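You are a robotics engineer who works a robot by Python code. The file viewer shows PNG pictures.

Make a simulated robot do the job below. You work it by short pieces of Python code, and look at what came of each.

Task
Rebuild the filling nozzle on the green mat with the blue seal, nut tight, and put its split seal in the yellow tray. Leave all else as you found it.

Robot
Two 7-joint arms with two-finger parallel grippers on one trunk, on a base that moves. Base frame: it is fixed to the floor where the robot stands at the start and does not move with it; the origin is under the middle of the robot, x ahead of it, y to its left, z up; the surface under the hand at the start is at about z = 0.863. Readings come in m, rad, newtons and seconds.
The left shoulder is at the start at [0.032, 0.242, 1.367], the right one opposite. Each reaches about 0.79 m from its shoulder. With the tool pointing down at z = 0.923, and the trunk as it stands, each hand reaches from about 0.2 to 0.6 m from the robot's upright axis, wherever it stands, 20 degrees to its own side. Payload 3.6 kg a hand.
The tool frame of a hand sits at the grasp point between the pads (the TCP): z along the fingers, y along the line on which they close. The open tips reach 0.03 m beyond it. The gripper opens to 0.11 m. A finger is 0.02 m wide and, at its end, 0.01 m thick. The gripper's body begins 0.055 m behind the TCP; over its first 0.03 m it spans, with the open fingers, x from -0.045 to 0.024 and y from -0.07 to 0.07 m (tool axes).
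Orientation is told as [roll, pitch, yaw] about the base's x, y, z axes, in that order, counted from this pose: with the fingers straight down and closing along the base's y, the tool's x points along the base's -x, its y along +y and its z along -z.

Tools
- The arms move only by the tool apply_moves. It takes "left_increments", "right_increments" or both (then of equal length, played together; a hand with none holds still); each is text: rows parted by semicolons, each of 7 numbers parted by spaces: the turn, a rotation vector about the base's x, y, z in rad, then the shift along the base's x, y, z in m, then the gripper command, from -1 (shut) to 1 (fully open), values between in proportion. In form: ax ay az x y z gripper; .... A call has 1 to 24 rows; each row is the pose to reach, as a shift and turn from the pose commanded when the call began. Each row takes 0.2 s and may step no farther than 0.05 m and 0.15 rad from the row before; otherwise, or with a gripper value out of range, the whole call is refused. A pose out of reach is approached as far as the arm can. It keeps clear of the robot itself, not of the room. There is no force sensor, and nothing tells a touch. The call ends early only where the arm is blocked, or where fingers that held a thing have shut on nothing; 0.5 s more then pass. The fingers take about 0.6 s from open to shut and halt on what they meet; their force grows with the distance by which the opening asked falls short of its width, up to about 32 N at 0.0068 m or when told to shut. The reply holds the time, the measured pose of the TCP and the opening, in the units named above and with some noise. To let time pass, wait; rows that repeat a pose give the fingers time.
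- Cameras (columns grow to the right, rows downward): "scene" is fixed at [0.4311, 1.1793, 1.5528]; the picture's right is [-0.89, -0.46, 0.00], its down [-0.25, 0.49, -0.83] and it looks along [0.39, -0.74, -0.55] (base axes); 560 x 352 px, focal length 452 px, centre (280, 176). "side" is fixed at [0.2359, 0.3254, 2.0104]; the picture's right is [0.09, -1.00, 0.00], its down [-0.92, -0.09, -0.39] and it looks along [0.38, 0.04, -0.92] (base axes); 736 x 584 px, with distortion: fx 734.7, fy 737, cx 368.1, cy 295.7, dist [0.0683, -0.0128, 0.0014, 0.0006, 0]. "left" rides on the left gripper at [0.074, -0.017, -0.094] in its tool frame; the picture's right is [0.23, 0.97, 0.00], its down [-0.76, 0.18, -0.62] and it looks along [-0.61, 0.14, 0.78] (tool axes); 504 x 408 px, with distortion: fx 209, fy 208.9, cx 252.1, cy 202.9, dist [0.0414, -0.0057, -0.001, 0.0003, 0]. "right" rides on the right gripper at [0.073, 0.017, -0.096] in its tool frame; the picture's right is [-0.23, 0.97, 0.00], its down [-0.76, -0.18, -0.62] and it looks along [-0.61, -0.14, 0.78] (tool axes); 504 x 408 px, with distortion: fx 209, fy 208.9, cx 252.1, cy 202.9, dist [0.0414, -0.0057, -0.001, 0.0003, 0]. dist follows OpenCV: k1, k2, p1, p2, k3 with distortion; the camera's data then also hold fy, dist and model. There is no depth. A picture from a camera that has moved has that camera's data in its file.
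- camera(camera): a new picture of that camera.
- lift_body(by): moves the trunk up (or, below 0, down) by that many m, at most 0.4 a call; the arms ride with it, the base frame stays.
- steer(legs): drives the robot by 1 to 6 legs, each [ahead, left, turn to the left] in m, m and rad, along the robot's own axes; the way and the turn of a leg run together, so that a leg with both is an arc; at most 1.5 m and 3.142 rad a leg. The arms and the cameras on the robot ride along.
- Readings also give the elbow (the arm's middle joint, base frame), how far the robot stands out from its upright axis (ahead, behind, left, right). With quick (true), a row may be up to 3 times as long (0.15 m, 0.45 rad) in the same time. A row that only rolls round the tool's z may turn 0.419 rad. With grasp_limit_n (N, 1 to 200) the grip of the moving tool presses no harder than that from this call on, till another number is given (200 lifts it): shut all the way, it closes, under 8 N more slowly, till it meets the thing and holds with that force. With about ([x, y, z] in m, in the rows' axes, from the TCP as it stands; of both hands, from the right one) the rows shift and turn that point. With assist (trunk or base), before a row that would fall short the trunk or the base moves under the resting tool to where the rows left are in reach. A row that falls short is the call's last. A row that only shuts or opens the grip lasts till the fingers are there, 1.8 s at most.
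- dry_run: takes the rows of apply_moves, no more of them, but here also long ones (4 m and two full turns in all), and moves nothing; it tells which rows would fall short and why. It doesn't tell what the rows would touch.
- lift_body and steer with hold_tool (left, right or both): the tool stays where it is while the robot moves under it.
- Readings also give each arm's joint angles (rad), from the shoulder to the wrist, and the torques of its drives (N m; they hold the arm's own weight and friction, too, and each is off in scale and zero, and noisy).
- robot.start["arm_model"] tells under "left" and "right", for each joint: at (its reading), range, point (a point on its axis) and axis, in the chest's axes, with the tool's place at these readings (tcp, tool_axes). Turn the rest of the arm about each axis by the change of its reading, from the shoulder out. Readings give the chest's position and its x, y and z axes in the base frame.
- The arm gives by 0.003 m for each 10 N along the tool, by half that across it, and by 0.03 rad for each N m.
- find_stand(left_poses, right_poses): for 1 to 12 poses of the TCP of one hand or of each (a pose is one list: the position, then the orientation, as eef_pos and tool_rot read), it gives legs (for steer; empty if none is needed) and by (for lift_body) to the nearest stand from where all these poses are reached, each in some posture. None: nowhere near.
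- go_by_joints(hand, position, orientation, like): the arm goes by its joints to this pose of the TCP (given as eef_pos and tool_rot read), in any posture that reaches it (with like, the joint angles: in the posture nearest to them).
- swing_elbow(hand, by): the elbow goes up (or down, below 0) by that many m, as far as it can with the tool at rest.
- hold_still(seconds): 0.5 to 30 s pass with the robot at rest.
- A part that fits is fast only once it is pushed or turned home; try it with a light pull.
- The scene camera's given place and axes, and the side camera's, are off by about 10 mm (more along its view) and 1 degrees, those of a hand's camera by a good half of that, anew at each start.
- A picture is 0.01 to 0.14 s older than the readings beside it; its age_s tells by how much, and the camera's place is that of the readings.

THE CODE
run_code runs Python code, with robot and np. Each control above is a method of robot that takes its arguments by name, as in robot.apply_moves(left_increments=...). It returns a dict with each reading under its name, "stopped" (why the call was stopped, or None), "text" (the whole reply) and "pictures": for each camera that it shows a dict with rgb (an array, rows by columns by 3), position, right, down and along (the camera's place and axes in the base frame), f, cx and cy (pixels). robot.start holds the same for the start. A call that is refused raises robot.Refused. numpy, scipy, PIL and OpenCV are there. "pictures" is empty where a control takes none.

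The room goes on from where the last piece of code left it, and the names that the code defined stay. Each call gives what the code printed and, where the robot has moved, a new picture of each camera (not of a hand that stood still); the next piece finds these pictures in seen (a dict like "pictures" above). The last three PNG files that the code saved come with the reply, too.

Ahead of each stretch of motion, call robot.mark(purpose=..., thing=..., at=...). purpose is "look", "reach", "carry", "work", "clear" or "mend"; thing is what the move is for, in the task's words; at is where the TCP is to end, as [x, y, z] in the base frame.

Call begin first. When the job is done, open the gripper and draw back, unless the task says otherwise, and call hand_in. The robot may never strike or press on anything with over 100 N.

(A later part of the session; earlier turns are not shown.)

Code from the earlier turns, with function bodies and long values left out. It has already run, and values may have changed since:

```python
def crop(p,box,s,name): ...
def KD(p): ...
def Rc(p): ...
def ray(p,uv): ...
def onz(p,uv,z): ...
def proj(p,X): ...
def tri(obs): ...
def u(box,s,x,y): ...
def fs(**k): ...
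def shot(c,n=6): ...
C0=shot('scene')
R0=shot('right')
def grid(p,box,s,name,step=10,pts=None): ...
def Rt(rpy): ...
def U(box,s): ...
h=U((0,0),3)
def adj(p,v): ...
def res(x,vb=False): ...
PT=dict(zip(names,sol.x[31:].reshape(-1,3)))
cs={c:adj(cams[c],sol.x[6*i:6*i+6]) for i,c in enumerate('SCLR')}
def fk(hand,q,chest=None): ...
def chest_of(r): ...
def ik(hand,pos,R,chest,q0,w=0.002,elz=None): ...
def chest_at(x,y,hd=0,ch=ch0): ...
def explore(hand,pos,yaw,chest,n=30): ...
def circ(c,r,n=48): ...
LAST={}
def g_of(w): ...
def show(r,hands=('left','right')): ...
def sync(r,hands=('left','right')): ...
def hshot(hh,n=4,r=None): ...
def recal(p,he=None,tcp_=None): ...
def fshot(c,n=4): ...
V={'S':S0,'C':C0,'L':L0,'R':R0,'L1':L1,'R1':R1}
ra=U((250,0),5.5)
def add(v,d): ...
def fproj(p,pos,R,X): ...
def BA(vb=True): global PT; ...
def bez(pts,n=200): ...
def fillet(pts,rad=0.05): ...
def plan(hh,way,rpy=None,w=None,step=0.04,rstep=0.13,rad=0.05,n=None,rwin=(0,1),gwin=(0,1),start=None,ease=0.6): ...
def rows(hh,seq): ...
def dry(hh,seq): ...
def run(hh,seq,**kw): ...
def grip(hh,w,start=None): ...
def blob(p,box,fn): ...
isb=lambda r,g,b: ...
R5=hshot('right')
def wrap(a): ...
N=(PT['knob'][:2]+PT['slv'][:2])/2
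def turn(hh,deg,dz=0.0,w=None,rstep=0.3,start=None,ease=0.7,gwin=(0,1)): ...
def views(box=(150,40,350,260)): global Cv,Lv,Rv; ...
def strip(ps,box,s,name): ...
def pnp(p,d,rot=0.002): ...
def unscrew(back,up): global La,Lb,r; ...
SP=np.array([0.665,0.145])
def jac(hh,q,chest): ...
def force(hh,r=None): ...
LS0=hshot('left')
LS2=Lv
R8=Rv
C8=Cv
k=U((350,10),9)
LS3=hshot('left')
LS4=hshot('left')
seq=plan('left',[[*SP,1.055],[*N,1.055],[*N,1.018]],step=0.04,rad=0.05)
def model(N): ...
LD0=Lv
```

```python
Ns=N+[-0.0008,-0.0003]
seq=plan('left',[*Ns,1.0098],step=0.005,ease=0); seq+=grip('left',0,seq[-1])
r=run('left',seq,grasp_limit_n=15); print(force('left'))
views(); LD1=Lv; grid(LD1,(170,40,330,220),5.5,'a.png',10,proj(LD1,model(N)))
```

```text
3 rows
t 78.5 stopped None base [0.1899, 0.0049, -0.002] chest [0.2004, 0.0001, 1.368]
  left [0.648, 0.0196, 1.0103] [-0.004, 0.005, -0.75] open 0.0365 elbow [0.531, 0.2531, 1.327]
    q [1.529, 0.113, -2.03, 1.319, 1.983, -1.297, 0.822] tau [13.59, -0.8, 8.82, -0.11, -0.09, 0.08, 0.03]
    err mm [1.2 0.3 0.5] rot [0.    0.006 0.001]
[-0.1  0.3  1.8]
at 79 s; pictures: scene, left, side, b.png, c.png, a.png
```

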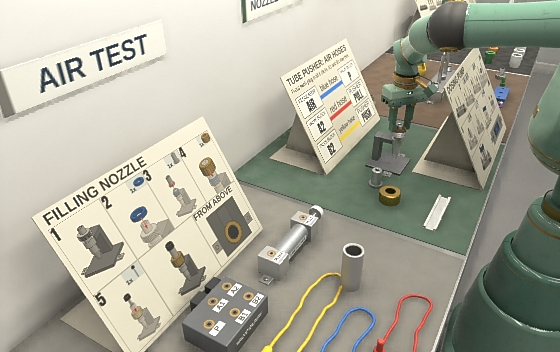

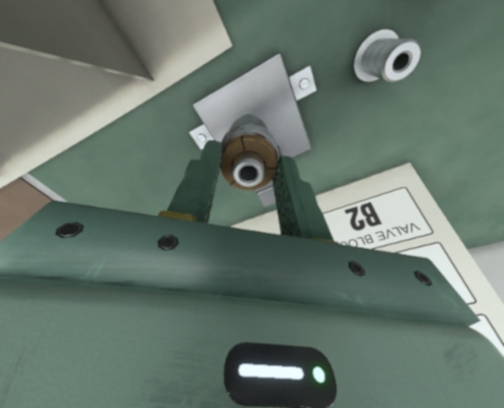

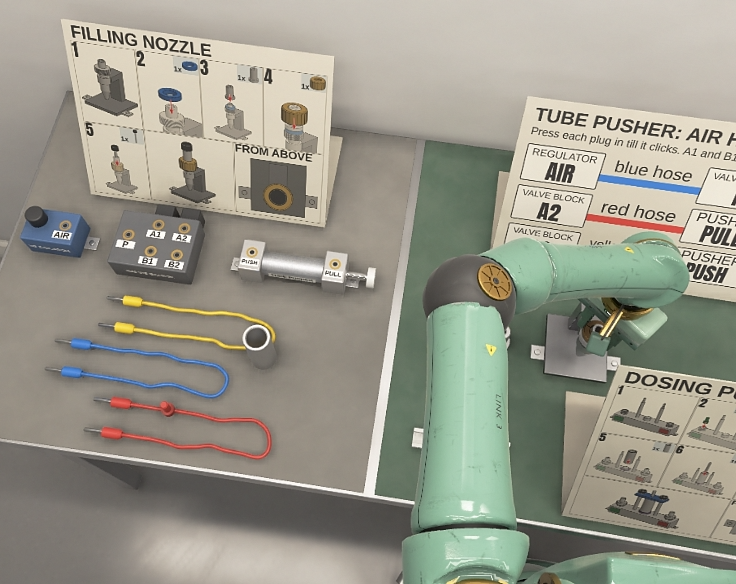

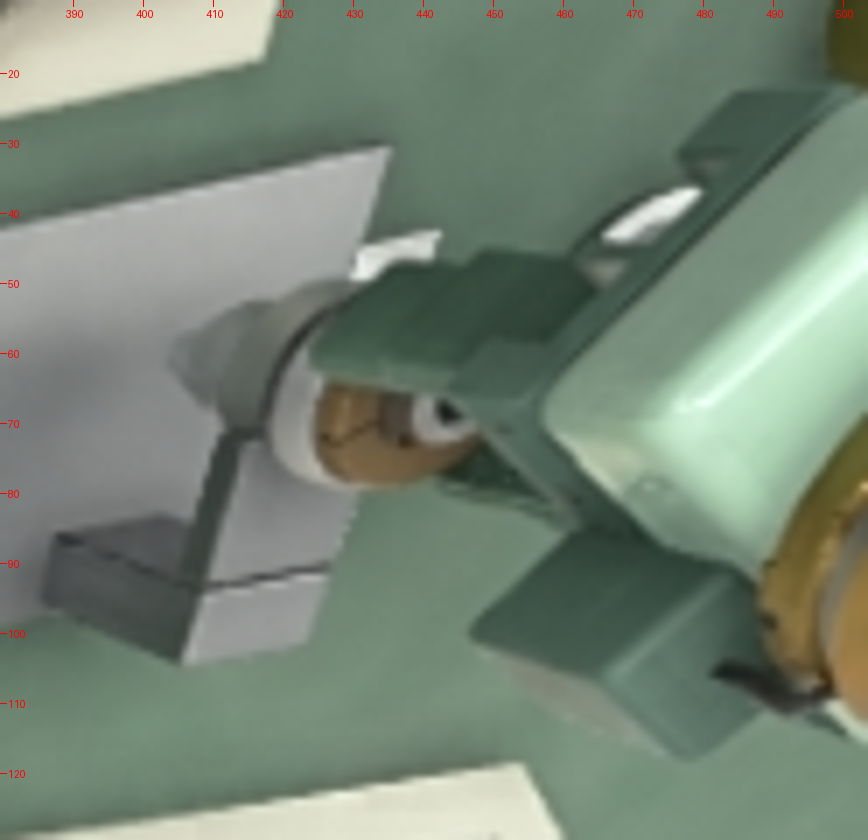

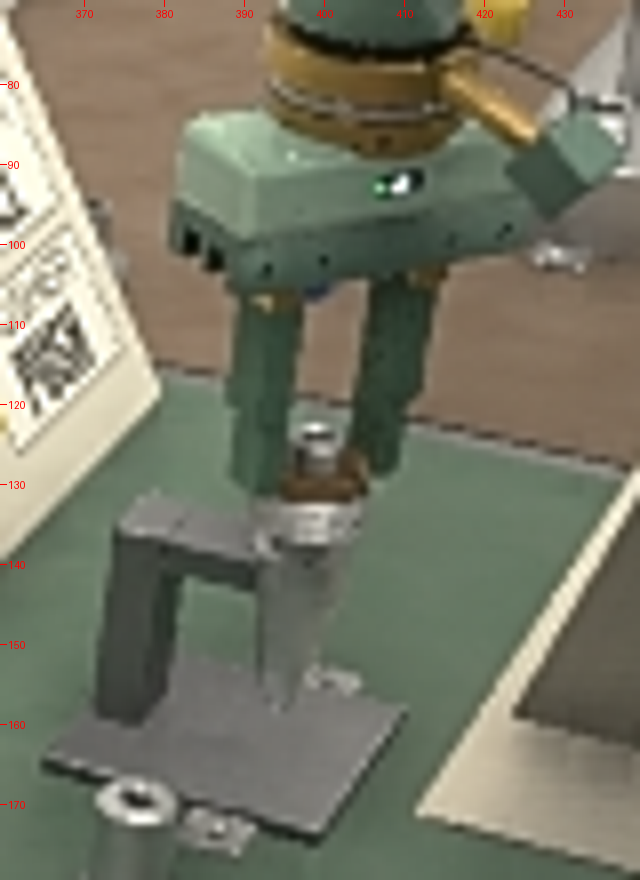

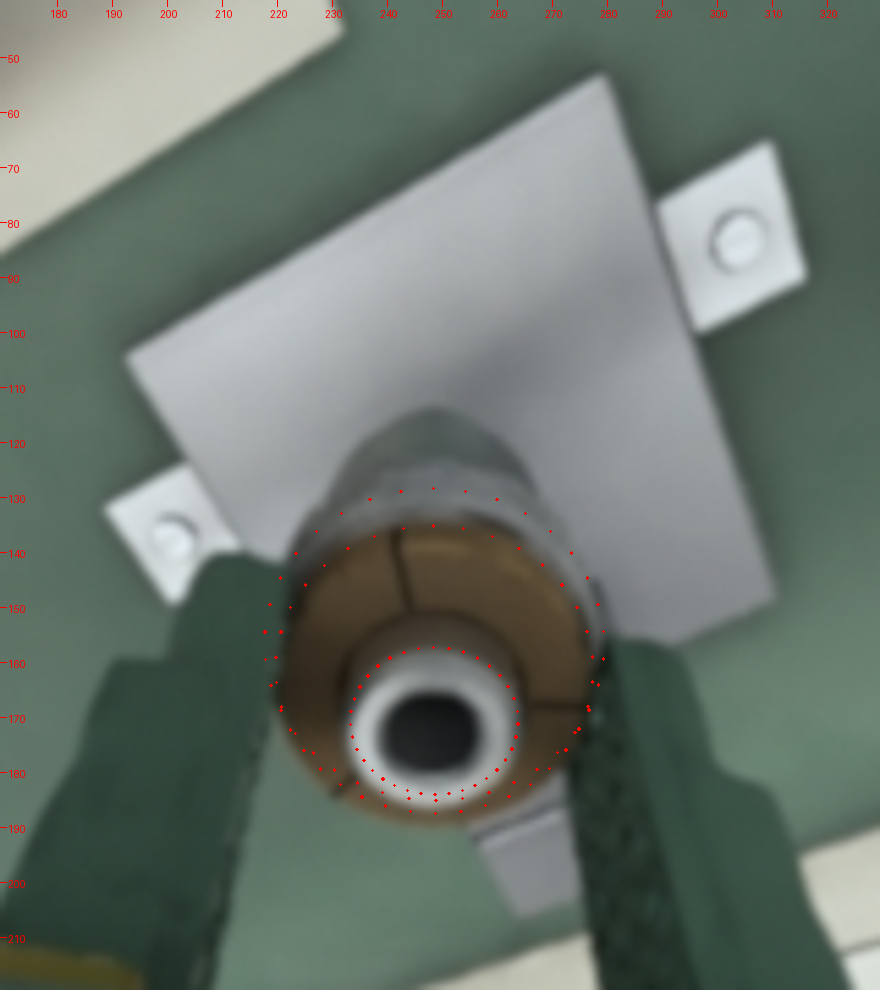

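```python
TR=np.array([0.782,-0.795]); BL=PT['blue'][:2].copy()
fs(left_poses=[[*TR,0.905,0,0,-1.3],[*BL,0.893,0,0,0]])
for uv in [(446,345),(462,312),(478,280),(497,254)]:
    o,d=ray(cs['C'],uv); t=(0.0-o[1])/d[1]; print('col edge',o+t*d)
qn=np.array(LAST['left_joint angles'])
for bx,by,hd in [(0.17,-0.70,-45),(0.18,-0.74,-35),(0.18,-0.66,-50)]:
    c=chest_at(bx,by,np.radians(hd)); print(bx,by,hd)
    for pos,yw in [([*TR,0.905],-75),([*BL,0.893],-20)]:
        q,e,pts=ik('left',np.array(pos),Rt([0,0,np.radians(yw)]),c,qn); print('  ',q.round(2),round(e,4),'elbow',pts[3],'dist',np.linalg.norm(pts[5]-pts[1]).round(3))
grid(R5,(0,20,260,240),5,'a.png',10,proj(cs['R8'],[[*TR,0.888],[*TR,0.865],PT['blue'],PT['stud1']]))
```

```text
legs: [[0.0, -0.525, 0.0], [0.0, 0.0, -1.047]]
by: -0.2
col edge [0.3728 0.     0.1704]
col edge [0.355  0.     0.3536]
col edge [0.3385 0.     0.5102]
col edge [0.3112 0.     0.6304]
0.17 -0.7 -45
   [ 1.26  0.67 -1.98  0.99  1.97 -1.07  0.1 ] 0.0 elbow [ 0.6571 -0.6003  1.2691] dist 0.555
   [ 1.2   1.49 -2.27  1.37  2.03 -0.58  0.29] 0.0 elbow [ 0.6077 -0.3581  1.3314] dist 0.502
0.18 -0.74 -35
   [ 1.26  0.51 -1.95  0.9   1.97 -1.12  0.02] 0.0 elbow [ 0.6352 -0.6072  1.2593] dist 0.566
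   [ 1.19  1.34 -2.15  1.26  2.05 -0.71  0.24] 0.0 elbow [ 0.5809 -0.3607  1.3145] dist 0.519
0.18 -0.66 -50
   [ 1.28  0.71 -2.    1.04  1.96 -1.04  0.2 ] 0.0 elbow [ 0.678  -0.5922  1.2735] dist 0.55
   [ 1.23  1.57 -2.32  1.5   1.84 -0.52  0.51] 0.0 elbow [ 0.6335 -0.3387  1.3403] dist 0.478
at 79 s; pictures: scene, side, a.png
```

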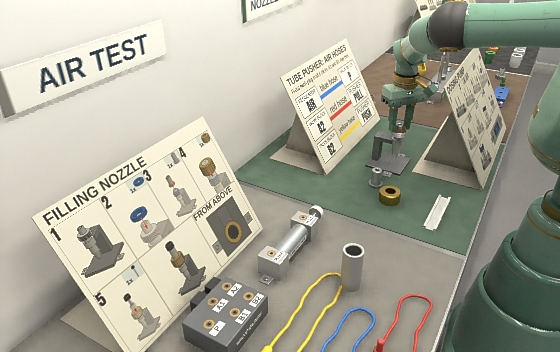

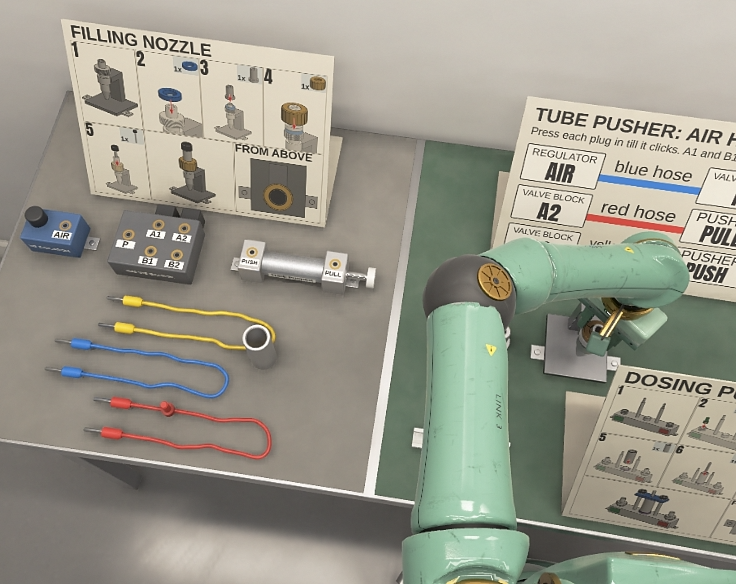

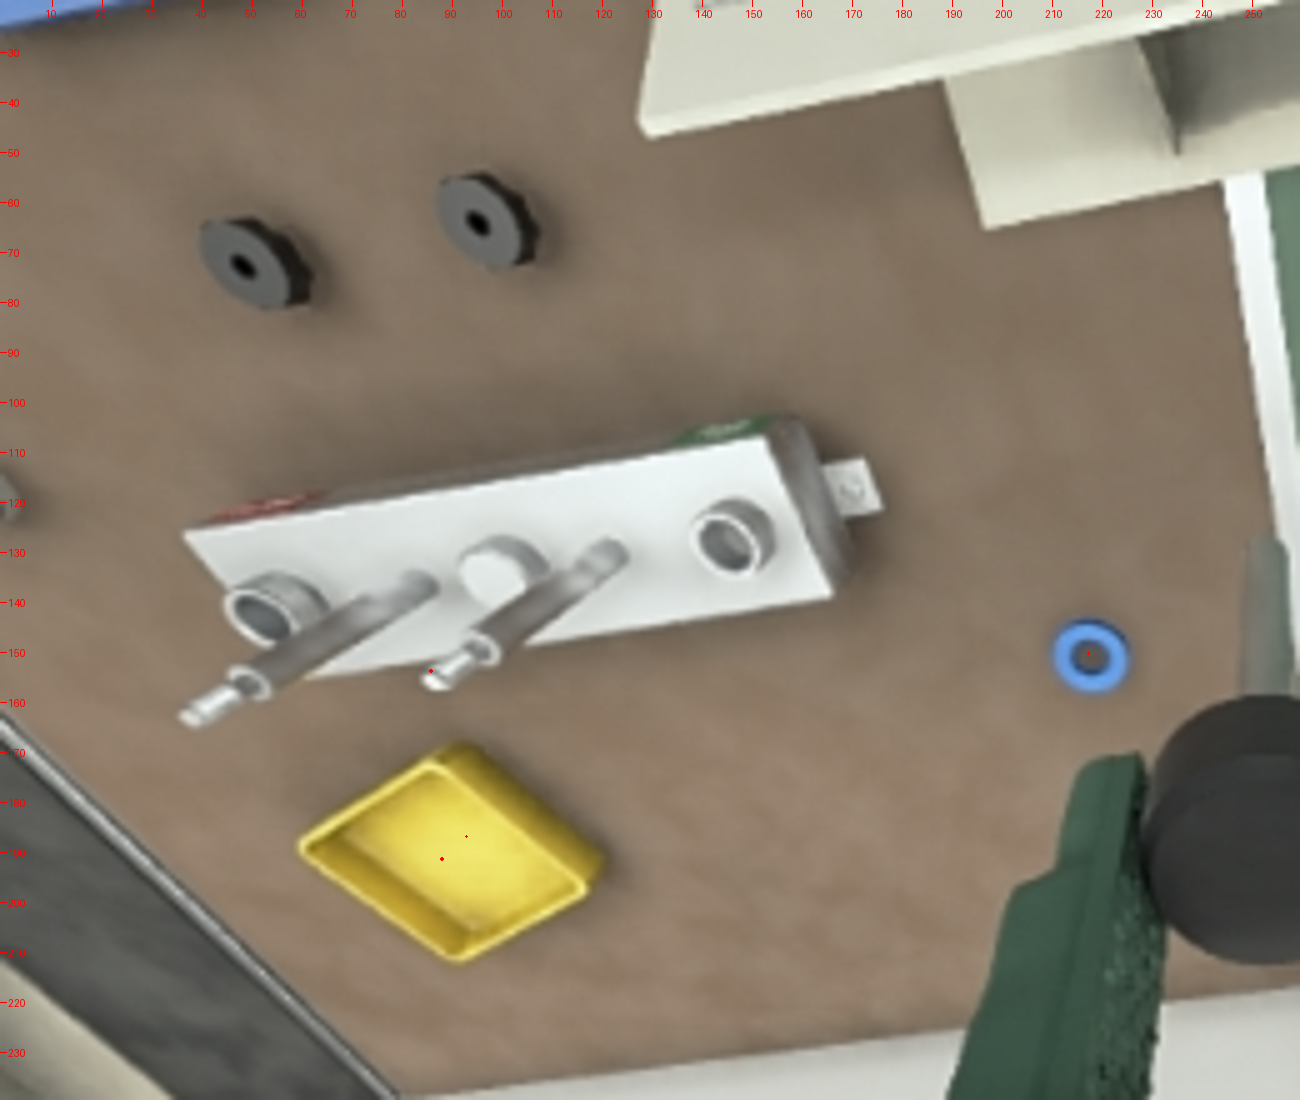

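```python
robot.mark(purpose='carry',thing='split seal',at=[*TR,0.90])
seq=plan('left',[*Ns,1.030],step=0.007,ease=0); seq+=plan('left',[[*Ns,1.06],[0.68,0.0,1.13]],start=seq[-1],step=0.03)
r=run('left',seq); print(force('left'))
views((170,40,330,220)); LD2=Lv
strip([LD1,LD2],(190,100,310,220),5,'a.png')
```

```text
8 rows
t 80.5 stopped None base [0.1899, 0.0049, -0.002] chest [0.2003, -0.0001, 1.368]
  left [0.6795, -0.0029, 1.1292] [-0.004, 0.003, -0.75] open 0.0366 elbow [0.5327, 0.2384, 1.3942]
    q [1.721, 0.075, -1.916, 1.244, 2.25, -1.539, 0.819] tau [14.4, 0.25, 8.32, -1.25, -0.12, 0.15, 0.06]
    err mm [-0.5 -2.9 -0.8] rot [-0.001  0.005  0.   ]
[-0.6  0.3  2.4]
at 81 s; pictures: scene, left, side, b.png, c.png, a.png
```

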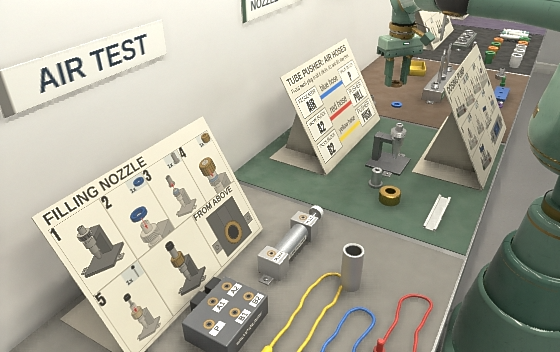

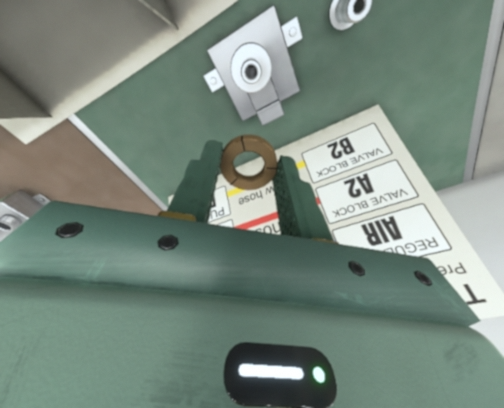

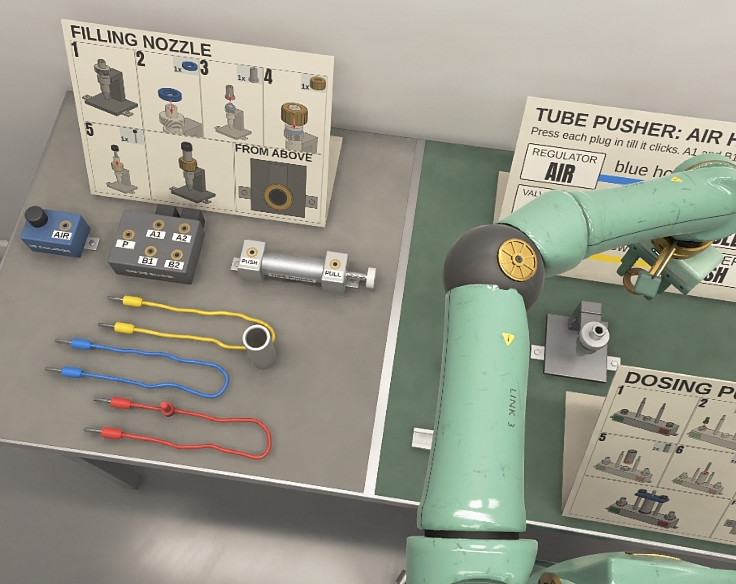

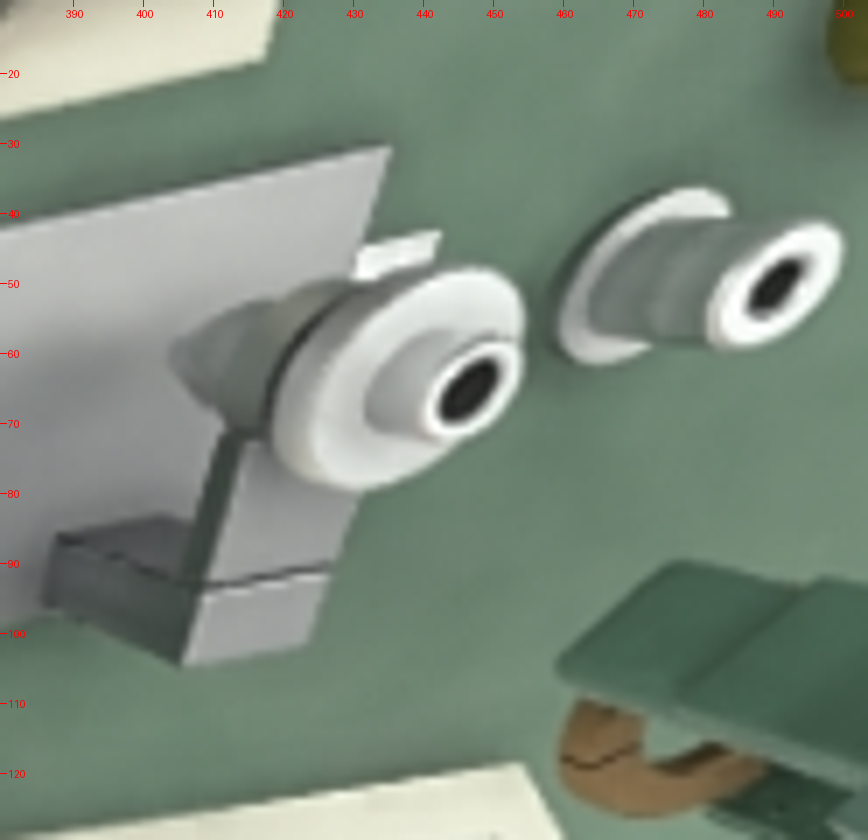

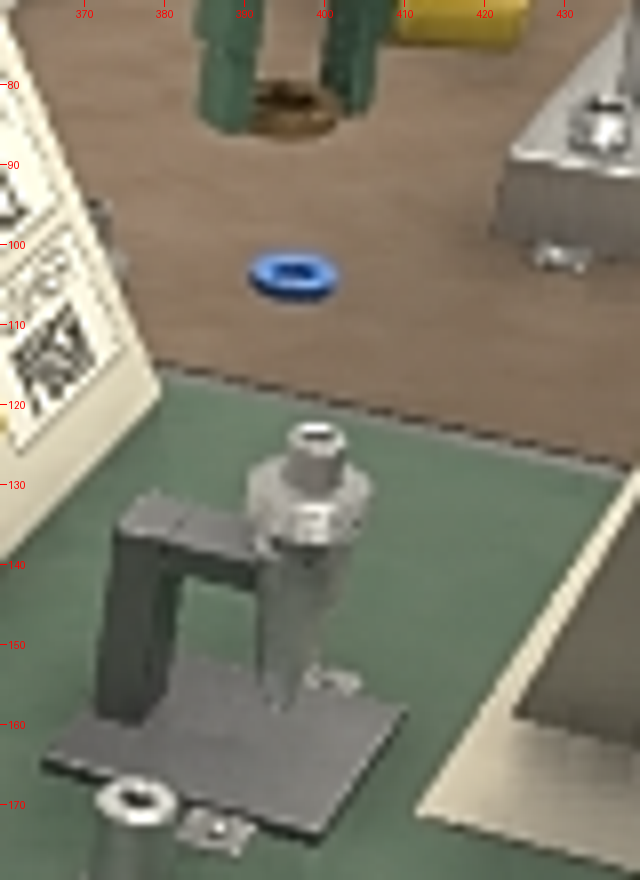

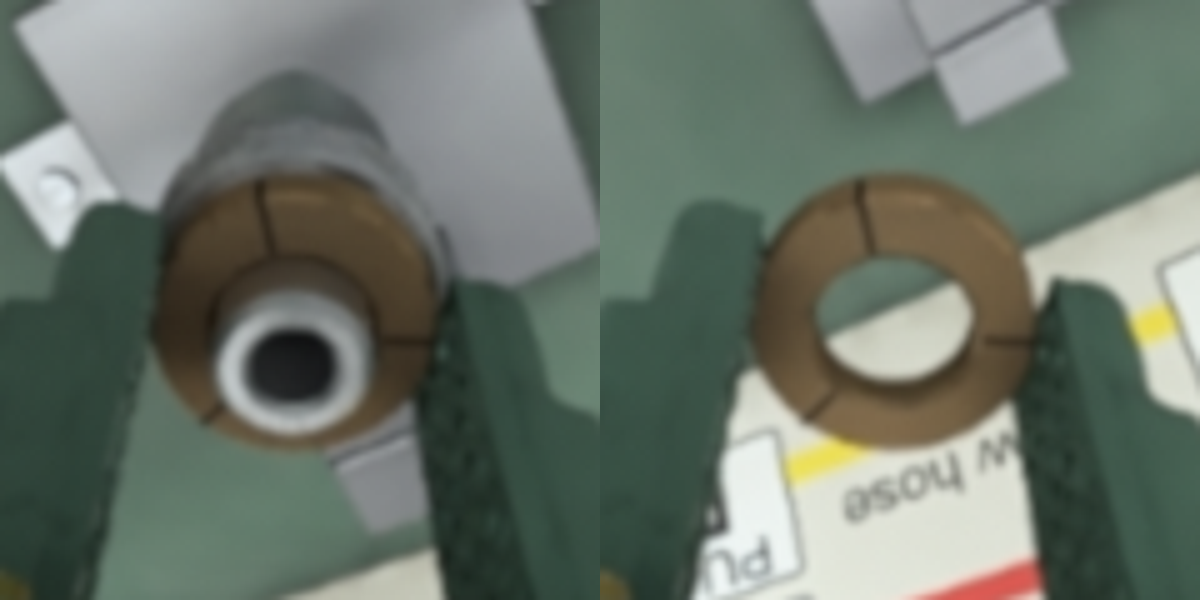

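```python
RB=Rv; CB=Cv
for y in [0.45,0.6,0.72,0.85]:
    r_=robot.find_stand(right_poses=[[0.83,y,1.2,0,0,0]]); print('R',y,r_['text'].replace('\n',' '))
for y in [-0.1,-0.25,-0.4,-0.55,-0.7,-0.85,0.8,0.95,1.1]:
    r_=robot.find_stand(right_poses=[[0.70,y-0.25,1.2,0,0,0]],left_poses=[[0.70,y+0.25,1.2,0,0,0]]); print('both',y,r_['text'].replace('\n',' '))
Sx=fshot('side'); grid(Sx,(0,400,736,584),2,'a.png',40)
grid(R0,(0,0,430,100),3.5,'b.png',20)
grid(C0,(430,0,560,352),3.5,'c.png',20)
```

```text
R 0.45 legs: [[0.075, 0.225, 0.0], [0.0, 0.0, 1.047]] by: 0.0
R 0.6 legs: [[0.15, 0.6, 0.0], [0.0, 0.0, 0.262]] by: -0.1
R 0.72 legs: [[0.15, 0.675, 0.0], [0.0, 0.0, 0.262]] by: -0.1
R 0.85 legs: [[0.075, 0.6, 0.0], [0.0, 0.0, 1.047]] by: 0.0
both -0.1 legs: [[0.0, -0.075, 0.0]] by: 0.0
both -0.25 legs: [[0.075, 0.0, 0.0]] by: -0.1
both -0.4 legs: [[0.075, -0.15, 0.0]] by: -0.1
both -0.55 legs: [[0.075, -0.3, 0.0]] by: -0.1
both -0.7 legs: [[0.075, -0.45, 0.0]] by: -0.1
both -0.85 legs: [[0.075, -0.6, 0.0]] by: -0.1
both 0.8 legs: [[0.15, 0.525, 0.0]] by: -0.1
both 0.95 legs: [[0.15, 0.675, 0.0]] by: -0.1
both 1.1 legs: [[0.0, 1.05, 0.0]] by: 0.0
at 81 s; pictures: scene, side, a.png, b.png, c.png
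```

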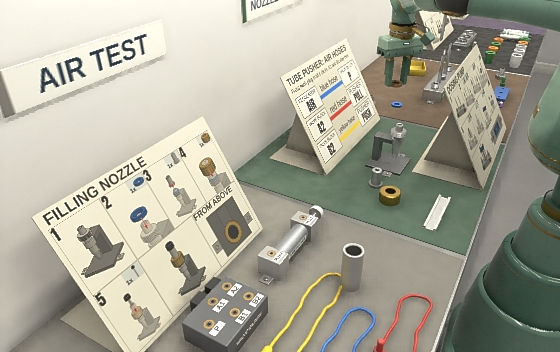

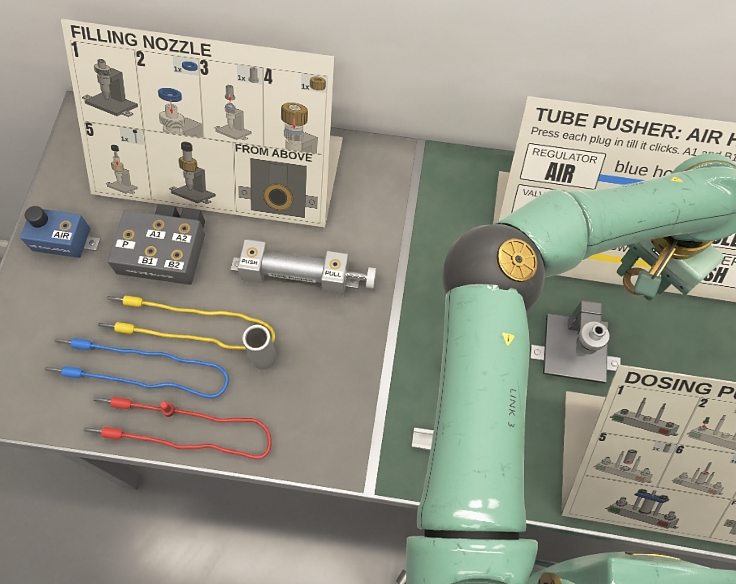

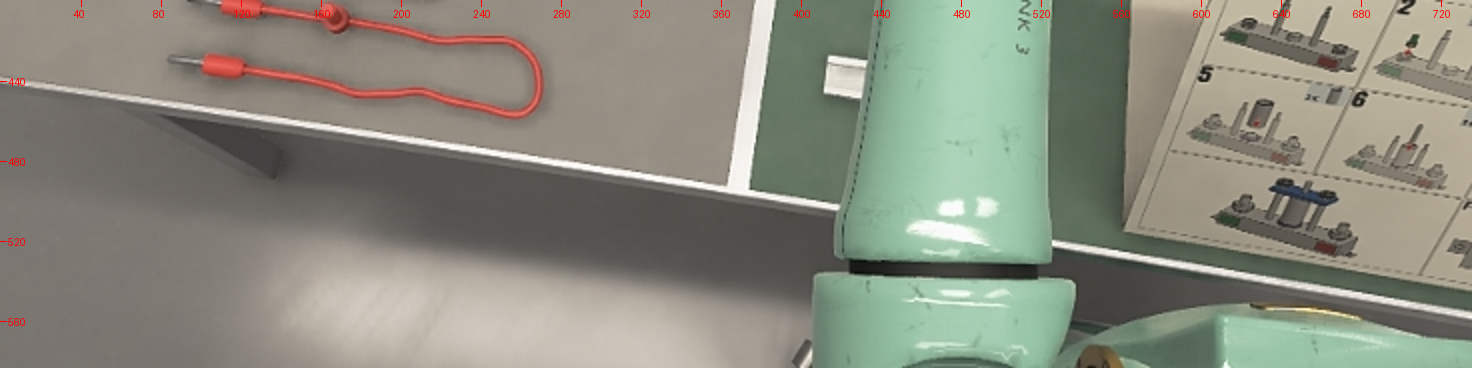

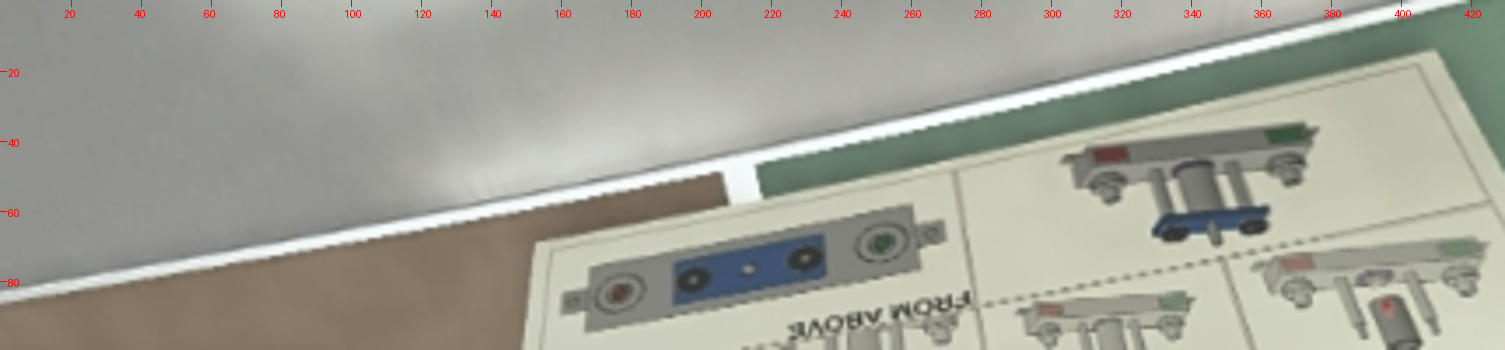

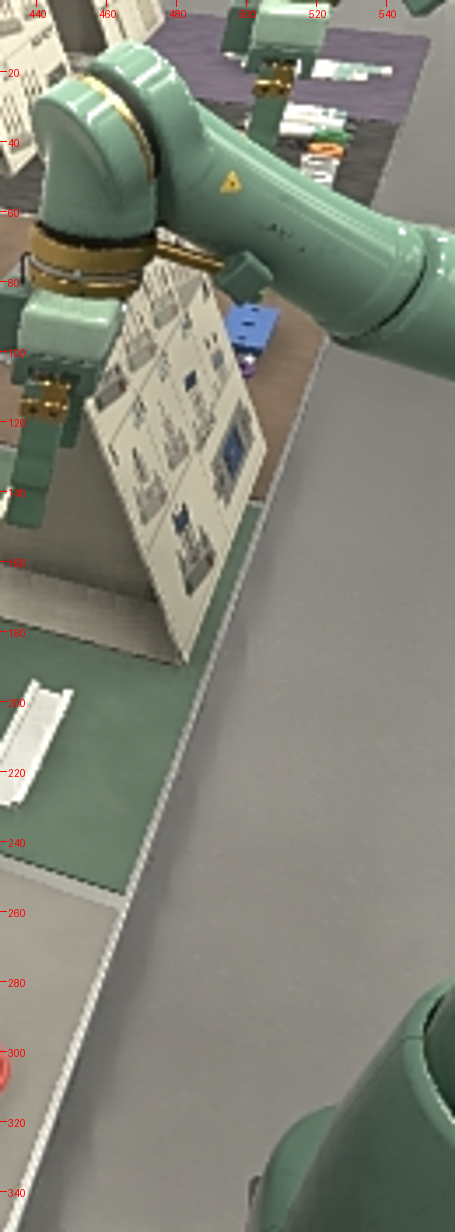

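```python
r_=robot.find_stand(right_poses=[[0.68,-1.25,1.25,0,0,0]],left_poses=[[0.68,-0.75,1.25,0,0,0]]); print(r_['text'])
lg=r_['legs'][0]; assert lg[0]>=0 and -0.92<lg[1]<-0.66
r=robot.steer(legs=[[-0.02,-0.70,0]]); sync(r); show(r)
assert not r['stopped']
r=robot.steer(legs=[[0,0,-0.785]],hold_tool='left'); sync(r); show(r)
LT0=hshot('left'); grid(LT0,(0,0,504,260),3,'a.png',20,proj(LT0,[[*TR,0.888],PT['stud1'],PT['trayA']]))
```

```text
legs: None
by: None
Traceback (most recent call last):
  File "code41", line 3, in <module>
    lg=r_['legs'][0]; assert lg[0]>=0 and -0.92<lg[1]<-0.66
       ~~~~~~~~~~^^^
TypeError: 'NoneType' object is not subscriptable
at 81 s; pictures: scene, side
```

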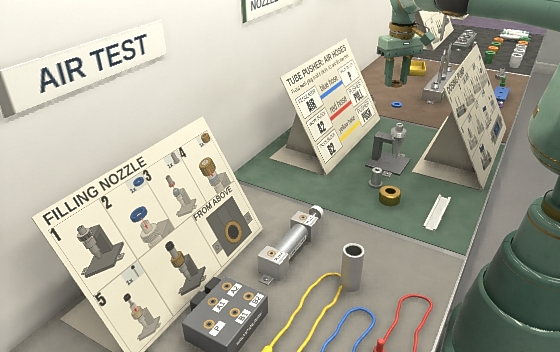

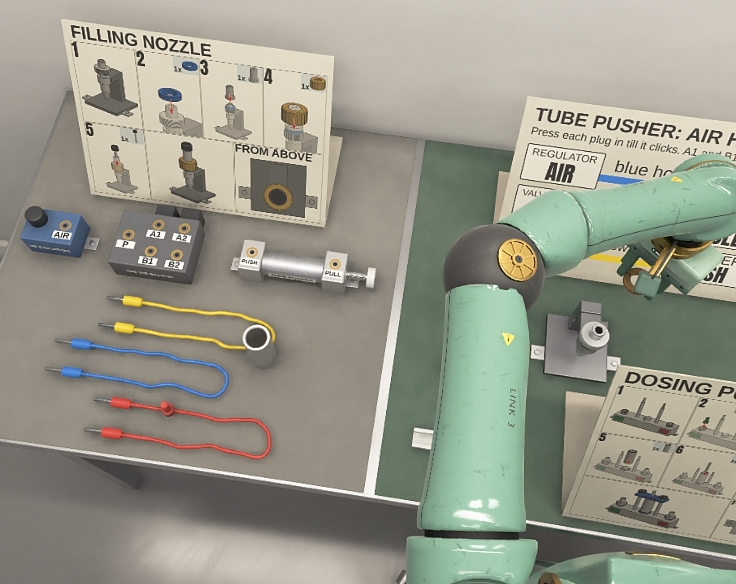

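```python
for y in [-0.85,-0.92,-1.0,-1.1,-1.2]:
    r_=robot.find_stand(right_poses=[[0.66,y-0.25,1.15,0,0,0]],left_poses=[[0.66,y+0.25,1.15,0,0,0]]); print('both',y,r_['text'].replace('\n',' '))
for y in [-1.0,-1.1,-1.2,-1.3]:
    r_=robot.find_stand(right_poses=[[0.70,y,1.15,0,0,0]]); print('R',y,r_['text'].replace('\n',' '))
for y in [-0.85,-0.95,-1.05]:
    r_=robot.find_stand(left_poses=[[0.78,y,1.1,0,0,-0.7]]); print('L',y,r_['text'].replace('\n',' '))
```

```text
both -0.85 legs: [[0.075, -0.525, 0.0]] by: -0.1
both -0.92 legs: [[0.075, -0.6, 0.0]] by: -0.1
both -1.0 legs: [[0.075, -0.6, 0.0]] by: -0.1
both -1.1 legs: [[-0.075, -1.2, 0.0]] by: -0.1
both -1.2 legs: [[-0.075, -1.2, 0.0]] by: -0.1
R -1.0 legs: [[0.075, -0.525, 0.0]] by: -0.1
R -1.1 legs: [[0.075, -0.6, 0.0]] by: -0.1
R -1.2 legs: [[0.0, -0.675, 0.0], [0.0, 0.0, 0.524]] by: 0.0
R -1.3 legs: [[-0.075, -1.2, 0.0], [0.0, 0.0, 0.524]] by: 0.0
L -0.85 legs: [[0.0, -0.675, 0.0], [0.0, 0.0, -1.047]] by: 0.0
L -0.95 legs: [[0.0, -0.6, 0.0], [0.0, 0.0, -1.571]] by: 0.0
L -1.05 legs: [[0.0, -0.675, 0.0], [0.0, 0.0, -1.571]] by: -0.1
at 81 s; pictures: scene, side
```

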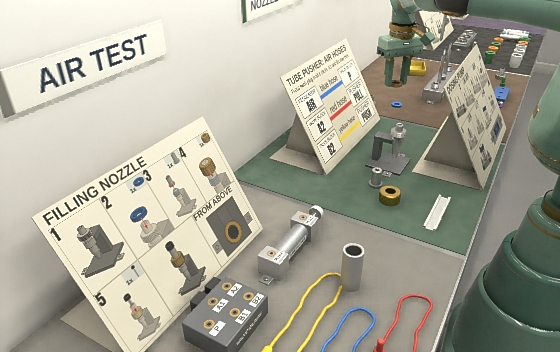

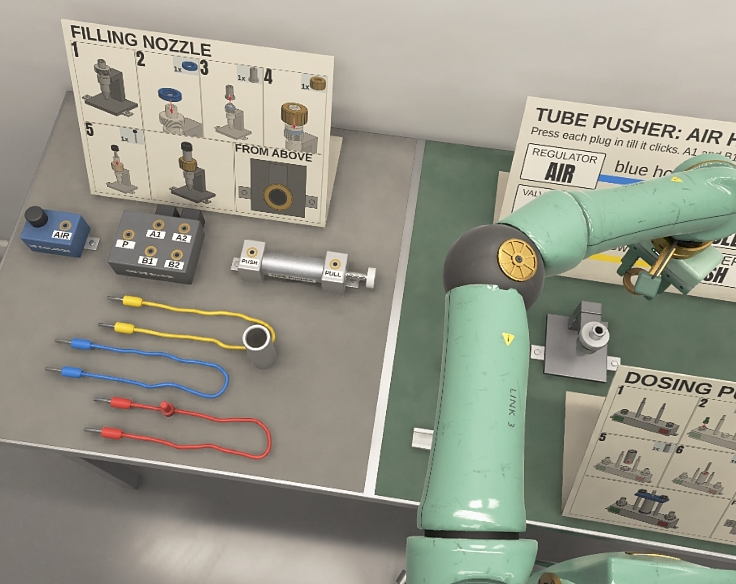

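```python
r=robot.steer(legs=[[-0.015,-0.67,0]]); sync(r); show(r)
assert not r['stopped']
r=robot.steer(legs=[[0,0,-0.84]],hold_tool='left'); sync(r); show(r)
LT0=hshot('left'); grid(LT0,(0,0,504,260),3,'a.png',20,proj(LT0,[[*TR,0.888],PT['stud1'],PT['trayA']]))
```

```text
t 85.4 stopped None base [0.1699, -0.6921, -0.002] chest [0.1856, -0.6884, 1.3676]
  left [0.6649, -0.6896, 1.1293] [-0.003, 0.003, -0.75] open 0.0366 elbow [0.5165, -0.4492, 1.3927]
    q [1.721, 0.075, -1.916, 1.244, 2.25, -1.539, 0.819] tau [14.24, 0.08, 8.7, -1.79, 0.02, 0.06, -0.03]
    err mm [0. 0. 0.] rot [0. 0. 0.]
  right [0.6056, -0.9686, 1.282] [0.002, 0.0, 0.005] open 0.0323 elbow [0.3999, -1.1658, 1.4285]
    q [1.908, 0.953, -1.632, 1.815, -2.077, 2.112, -2.998] tau [12.04, -1.13, 5.96, -0.91, 0.11, 0.08, -0.08]
    err mm [0. 0. 0.] rot [0. 0. 0.]
t 92.5 stopped None base [0.1723, -0.6916, -0.842] chest [0.1811, -0.6961, 1.3675]
  left [0.6635, -0.6893, 1.1305] [-0.002, -0.002, -0.748] open 0.0366 elbow [0.6527, -0.4049, 1.3846]
    q [2.054, 1.395, -2.229, 2.201, 1.986, -1.611, 1.36] tau [6.47, -2.98, 9.2, 1.01, 0.11, -0.03, 0.04]
    err mm [0. 0. 0.] rot [0. 0. 0.]
  right [0.2539, -1.1962, 1.281] [0.002, -0.002, -0.835] open 0.0323 elbow [-0.0327, -1.1756, 1.4282]
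    q [1.906, 0.953, -1.632, 1.815, -2.079, 2.108, -2.998] tau [12.08, -1.17, 6.25, -0.5, -0.01, 0.12, -0.07]
    err mm [0. 0. 0.] rot [0. 0. 0.]
at 92 s; pictures: scene, right, left, side, a.png
```

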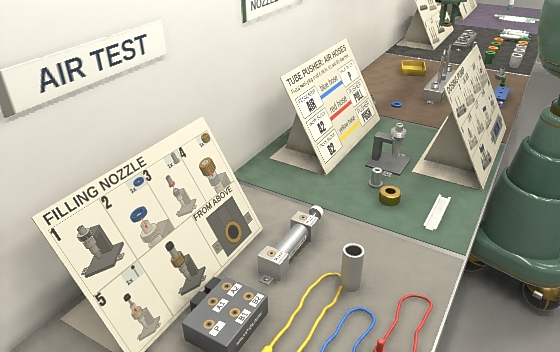

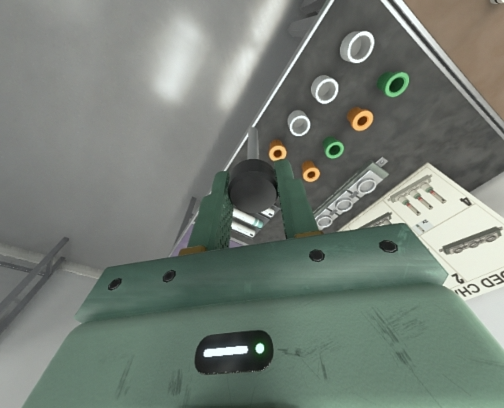

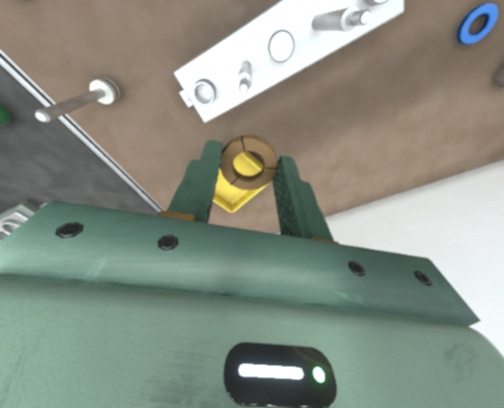

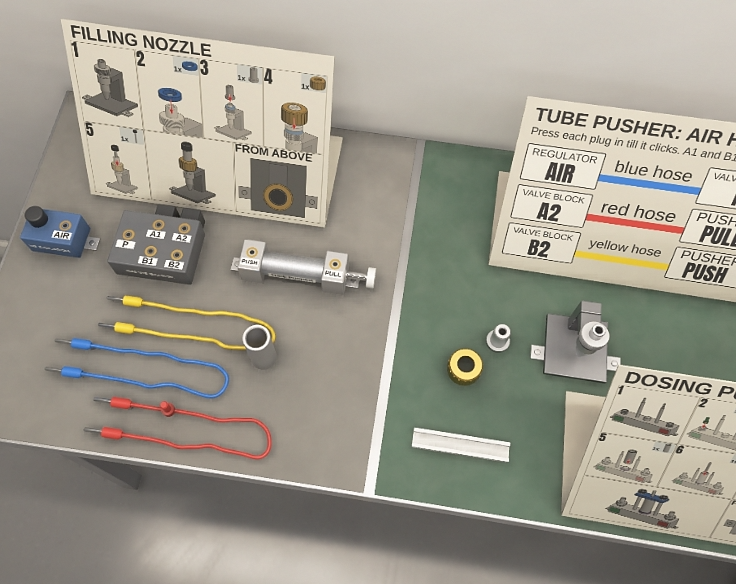

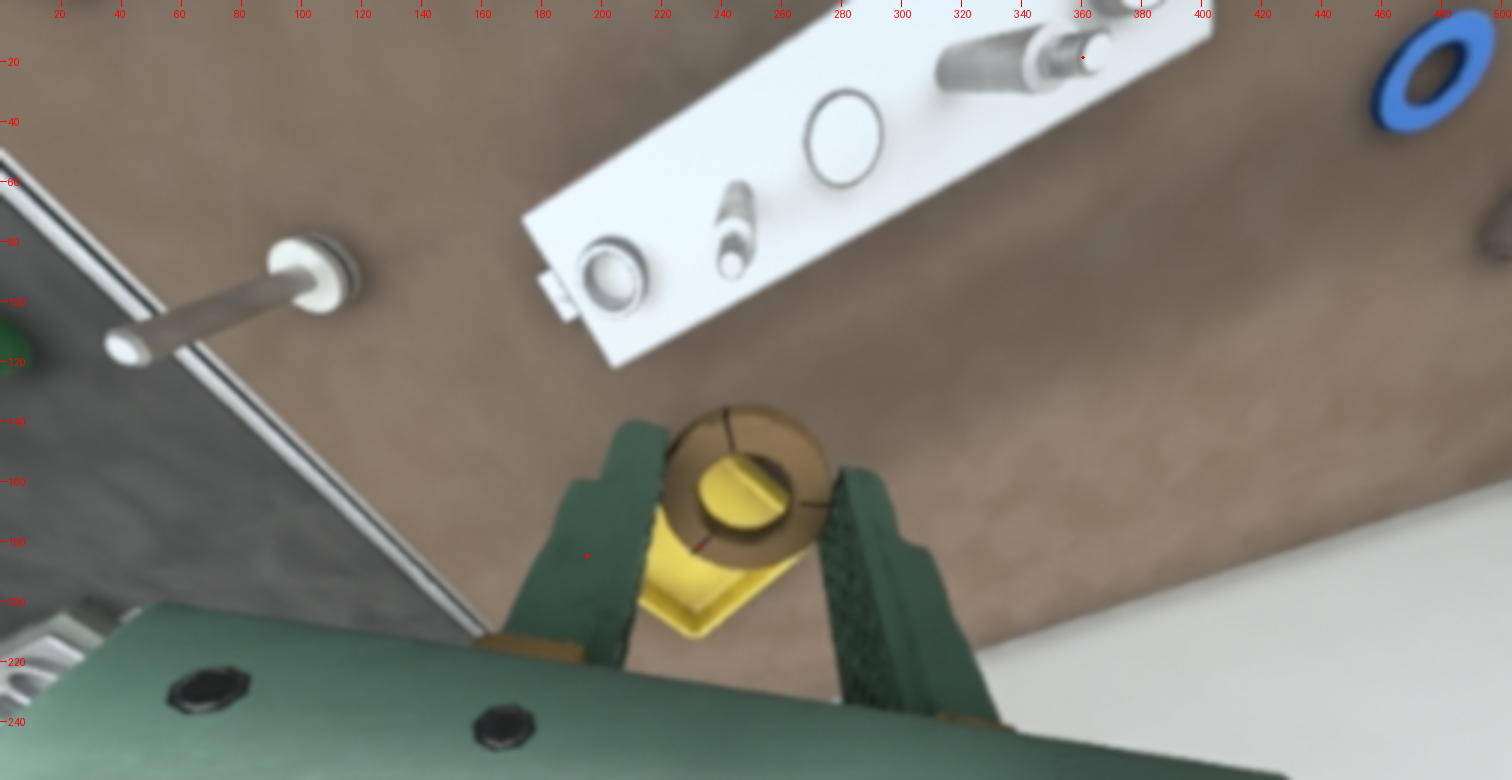

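```python
print('blue',onz(LT0,h(1435,72),0.866),'tray corner',onz(LT0,h(695,640),0.889),'piston',onz(LT0,h(315,275),0.875))
YB=-0.15
seq=plan('left',[[*TR,1.11],[*TR,0.935]],[0,0,YB],step=0.045,rad=0.08,rwin=(0,0.7))
dry('left',seq+plan('left',[*TR,0.897],start=seq[-1]))
r=run('left',seq)
LT1=hshot('left'); grid(LT1,(100,20,400,250),4,'a.png',20,proj(LT1,np.vstack([circ([*TR,0.865],0.019)])))
```

```text
blue [ 0.7504 -0.4005  0.866 ] tray corner [ 0.8466 -0.8406  0.889 ] piston [ 0.5617 -0.8767  0.875 ]
every row is in reach
10 rows
t 94.9 stopped None base [0.1723, -0.6916, -0.842] chest [0.1813, -0.6963, 1.3671]
  left [0.7819, -0.7935, 0.9363] [-0.006, 0.0, -0.155] open 0.0366 elbow [0.6788, -0.5874, 1.3044]
    q [1.398, 0.782, -2.098, 1.176, 1.986, -1.04, 1.351] tau [12.75, 0.92, 6.69, -0.89, -0.05, 0.13, 0.02]
    err mm [-0.1  1.5  1.3] rot [-0.006  0.001 -0.005]
at 95 s; pictures: scene, left, side, a.png
```

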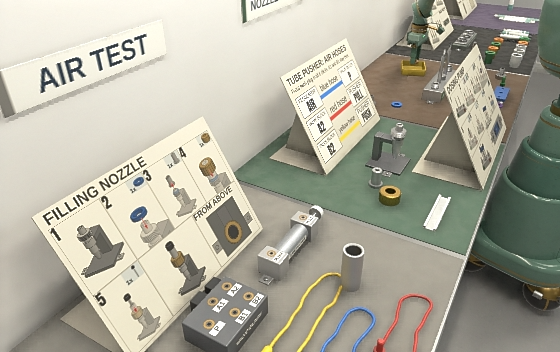

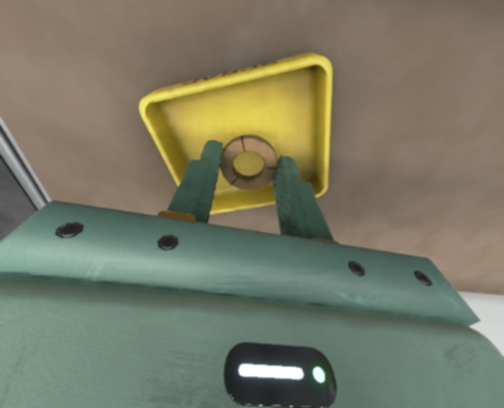

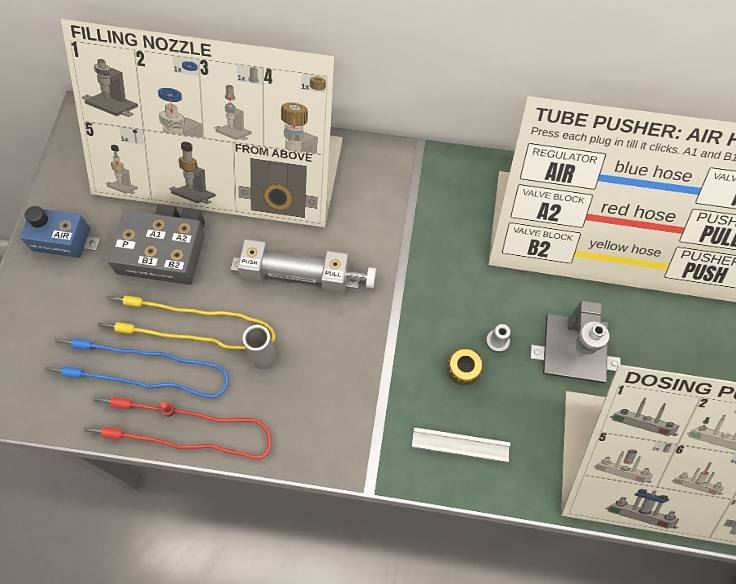

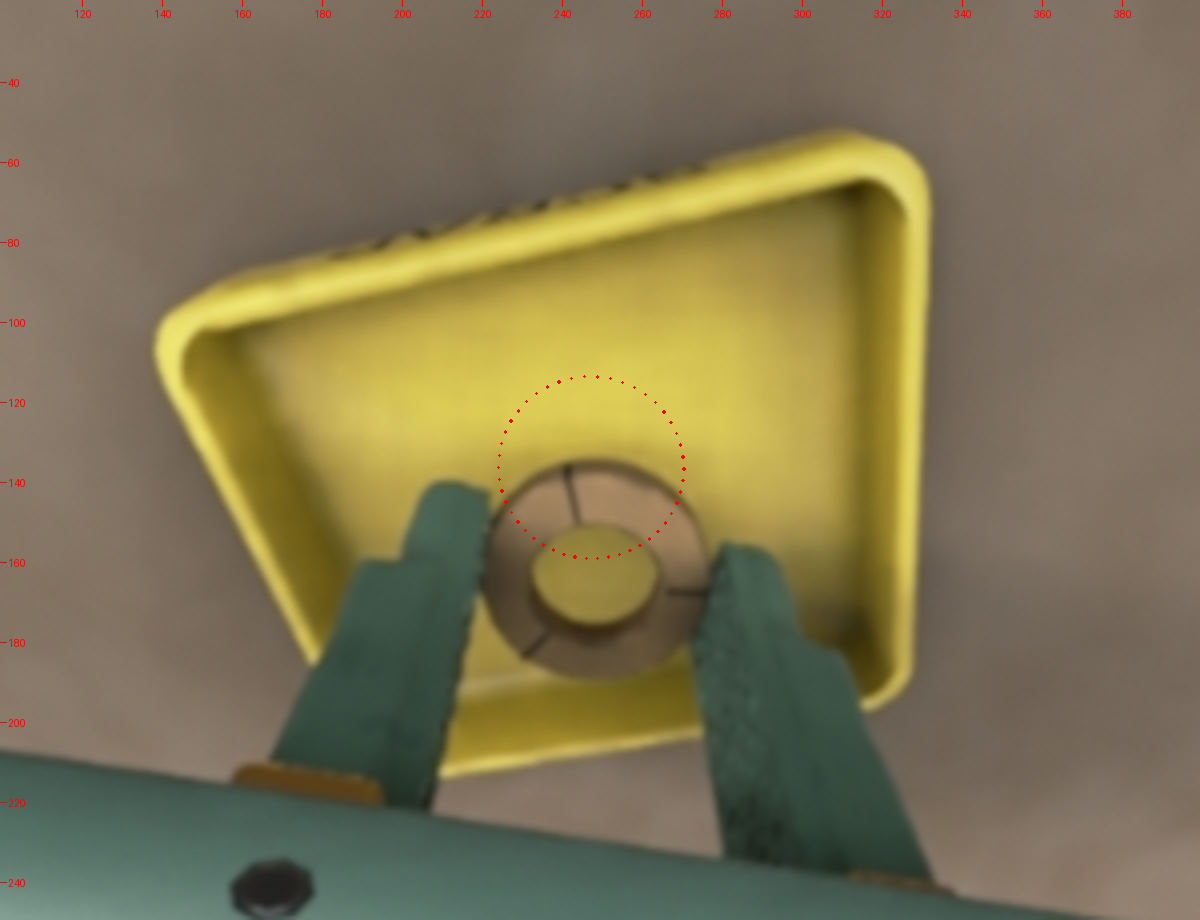

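```python
r=run('left',plan('left',[*TR,0.898],step=0.014)); print(force('left'))
robot.mark(purpose='clear',thing='split seal',at=[*TR,0.898])
r=run('left',grip('left',0.05)); LT2=hshot('left')
BL=np.array([0.750,-0.4015])
robot.mark(purpose='reach',thing='blue seal',at=[*BL,0.893])
seq=plan('left',[[*TR,0.995],[*BL,0.995],[*BL,0.915]],w=0.058,step=0.045,rad=0.06,gwin=(0.3,0.7))
r=run('left',seq)
LB0=hshot('left'); grid(LB0,(180,80,320,220),7,'a.png',10,proj(LB0,np.vstack([circ([*BL,0.867],0.0187),circ([*BL,0.867],0.0105)])))
strip([LT1,LT2],(100,20,400,250),2,'b.png')
```

```text
4 rows
t 96.0 stopped None base [0.1723, -0.6916, -0.842] chest [0.1811, -0.6962, 1.3671]
  left [0.7828, -0.7936, 0.8993] [-0.006, 0.001, -0.155] open 0.0366 elbow [0.6678, -0.6047, 1.2783]
    q [1.288, 0.712, -2.061, 1.031, 2.002, -0.99, 1.265] tau [12.5, 1.58, 5.79, -1.07, -0.15, 0.14, 0.01]
    err mm [0.8 1.4 1.3] rot [-0.006  0.002 -0.005]
[-0.7  0.4  2.3]
1 rows
t 96.5 stopped None base [0.1723, -0.6916, -0.842] chest [0.1812, -0.6963, 1.3671]
  left [0.7826, -0.794, 0.8985] [0.0, -0.004, -0.155] open 0.0495 elbow [0.6696, -0.6037, 1.2784]
    q [1.292, 0.712, -2.068, 1.04, 1.986, -0.986, 1.281] tau [12.74, 0.84, 6.41, -1.37, 0.1, 0.0, -0.07]
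    err mm [0.6 1.  0.5] rot [-0.001 -0.004 -0.005]
16 rows
t 100.7 stopped None base [0.1723, -0.6916, -0.842] chest [0.1806, -0.6976, 1.3686]
  left [0.7506, -0.4019, 0.9139] [0.001, 0.001, -0.147] open 0.0576 elbow [0.6062, -0.3423, 1.3462]
    q [1.318, 1.627, -2.32, 1.478, 1.915, -0.634, 0.6] tau [1.35, 2.43, 4.64, -0.84, -0.12, 0.09, 0.01]
    err mm [ 0.6 -0.4 -1.1] rot [0.001 0.001 0.003]
at 101 s; pictures: scene, left, side, a.png, b.png
```

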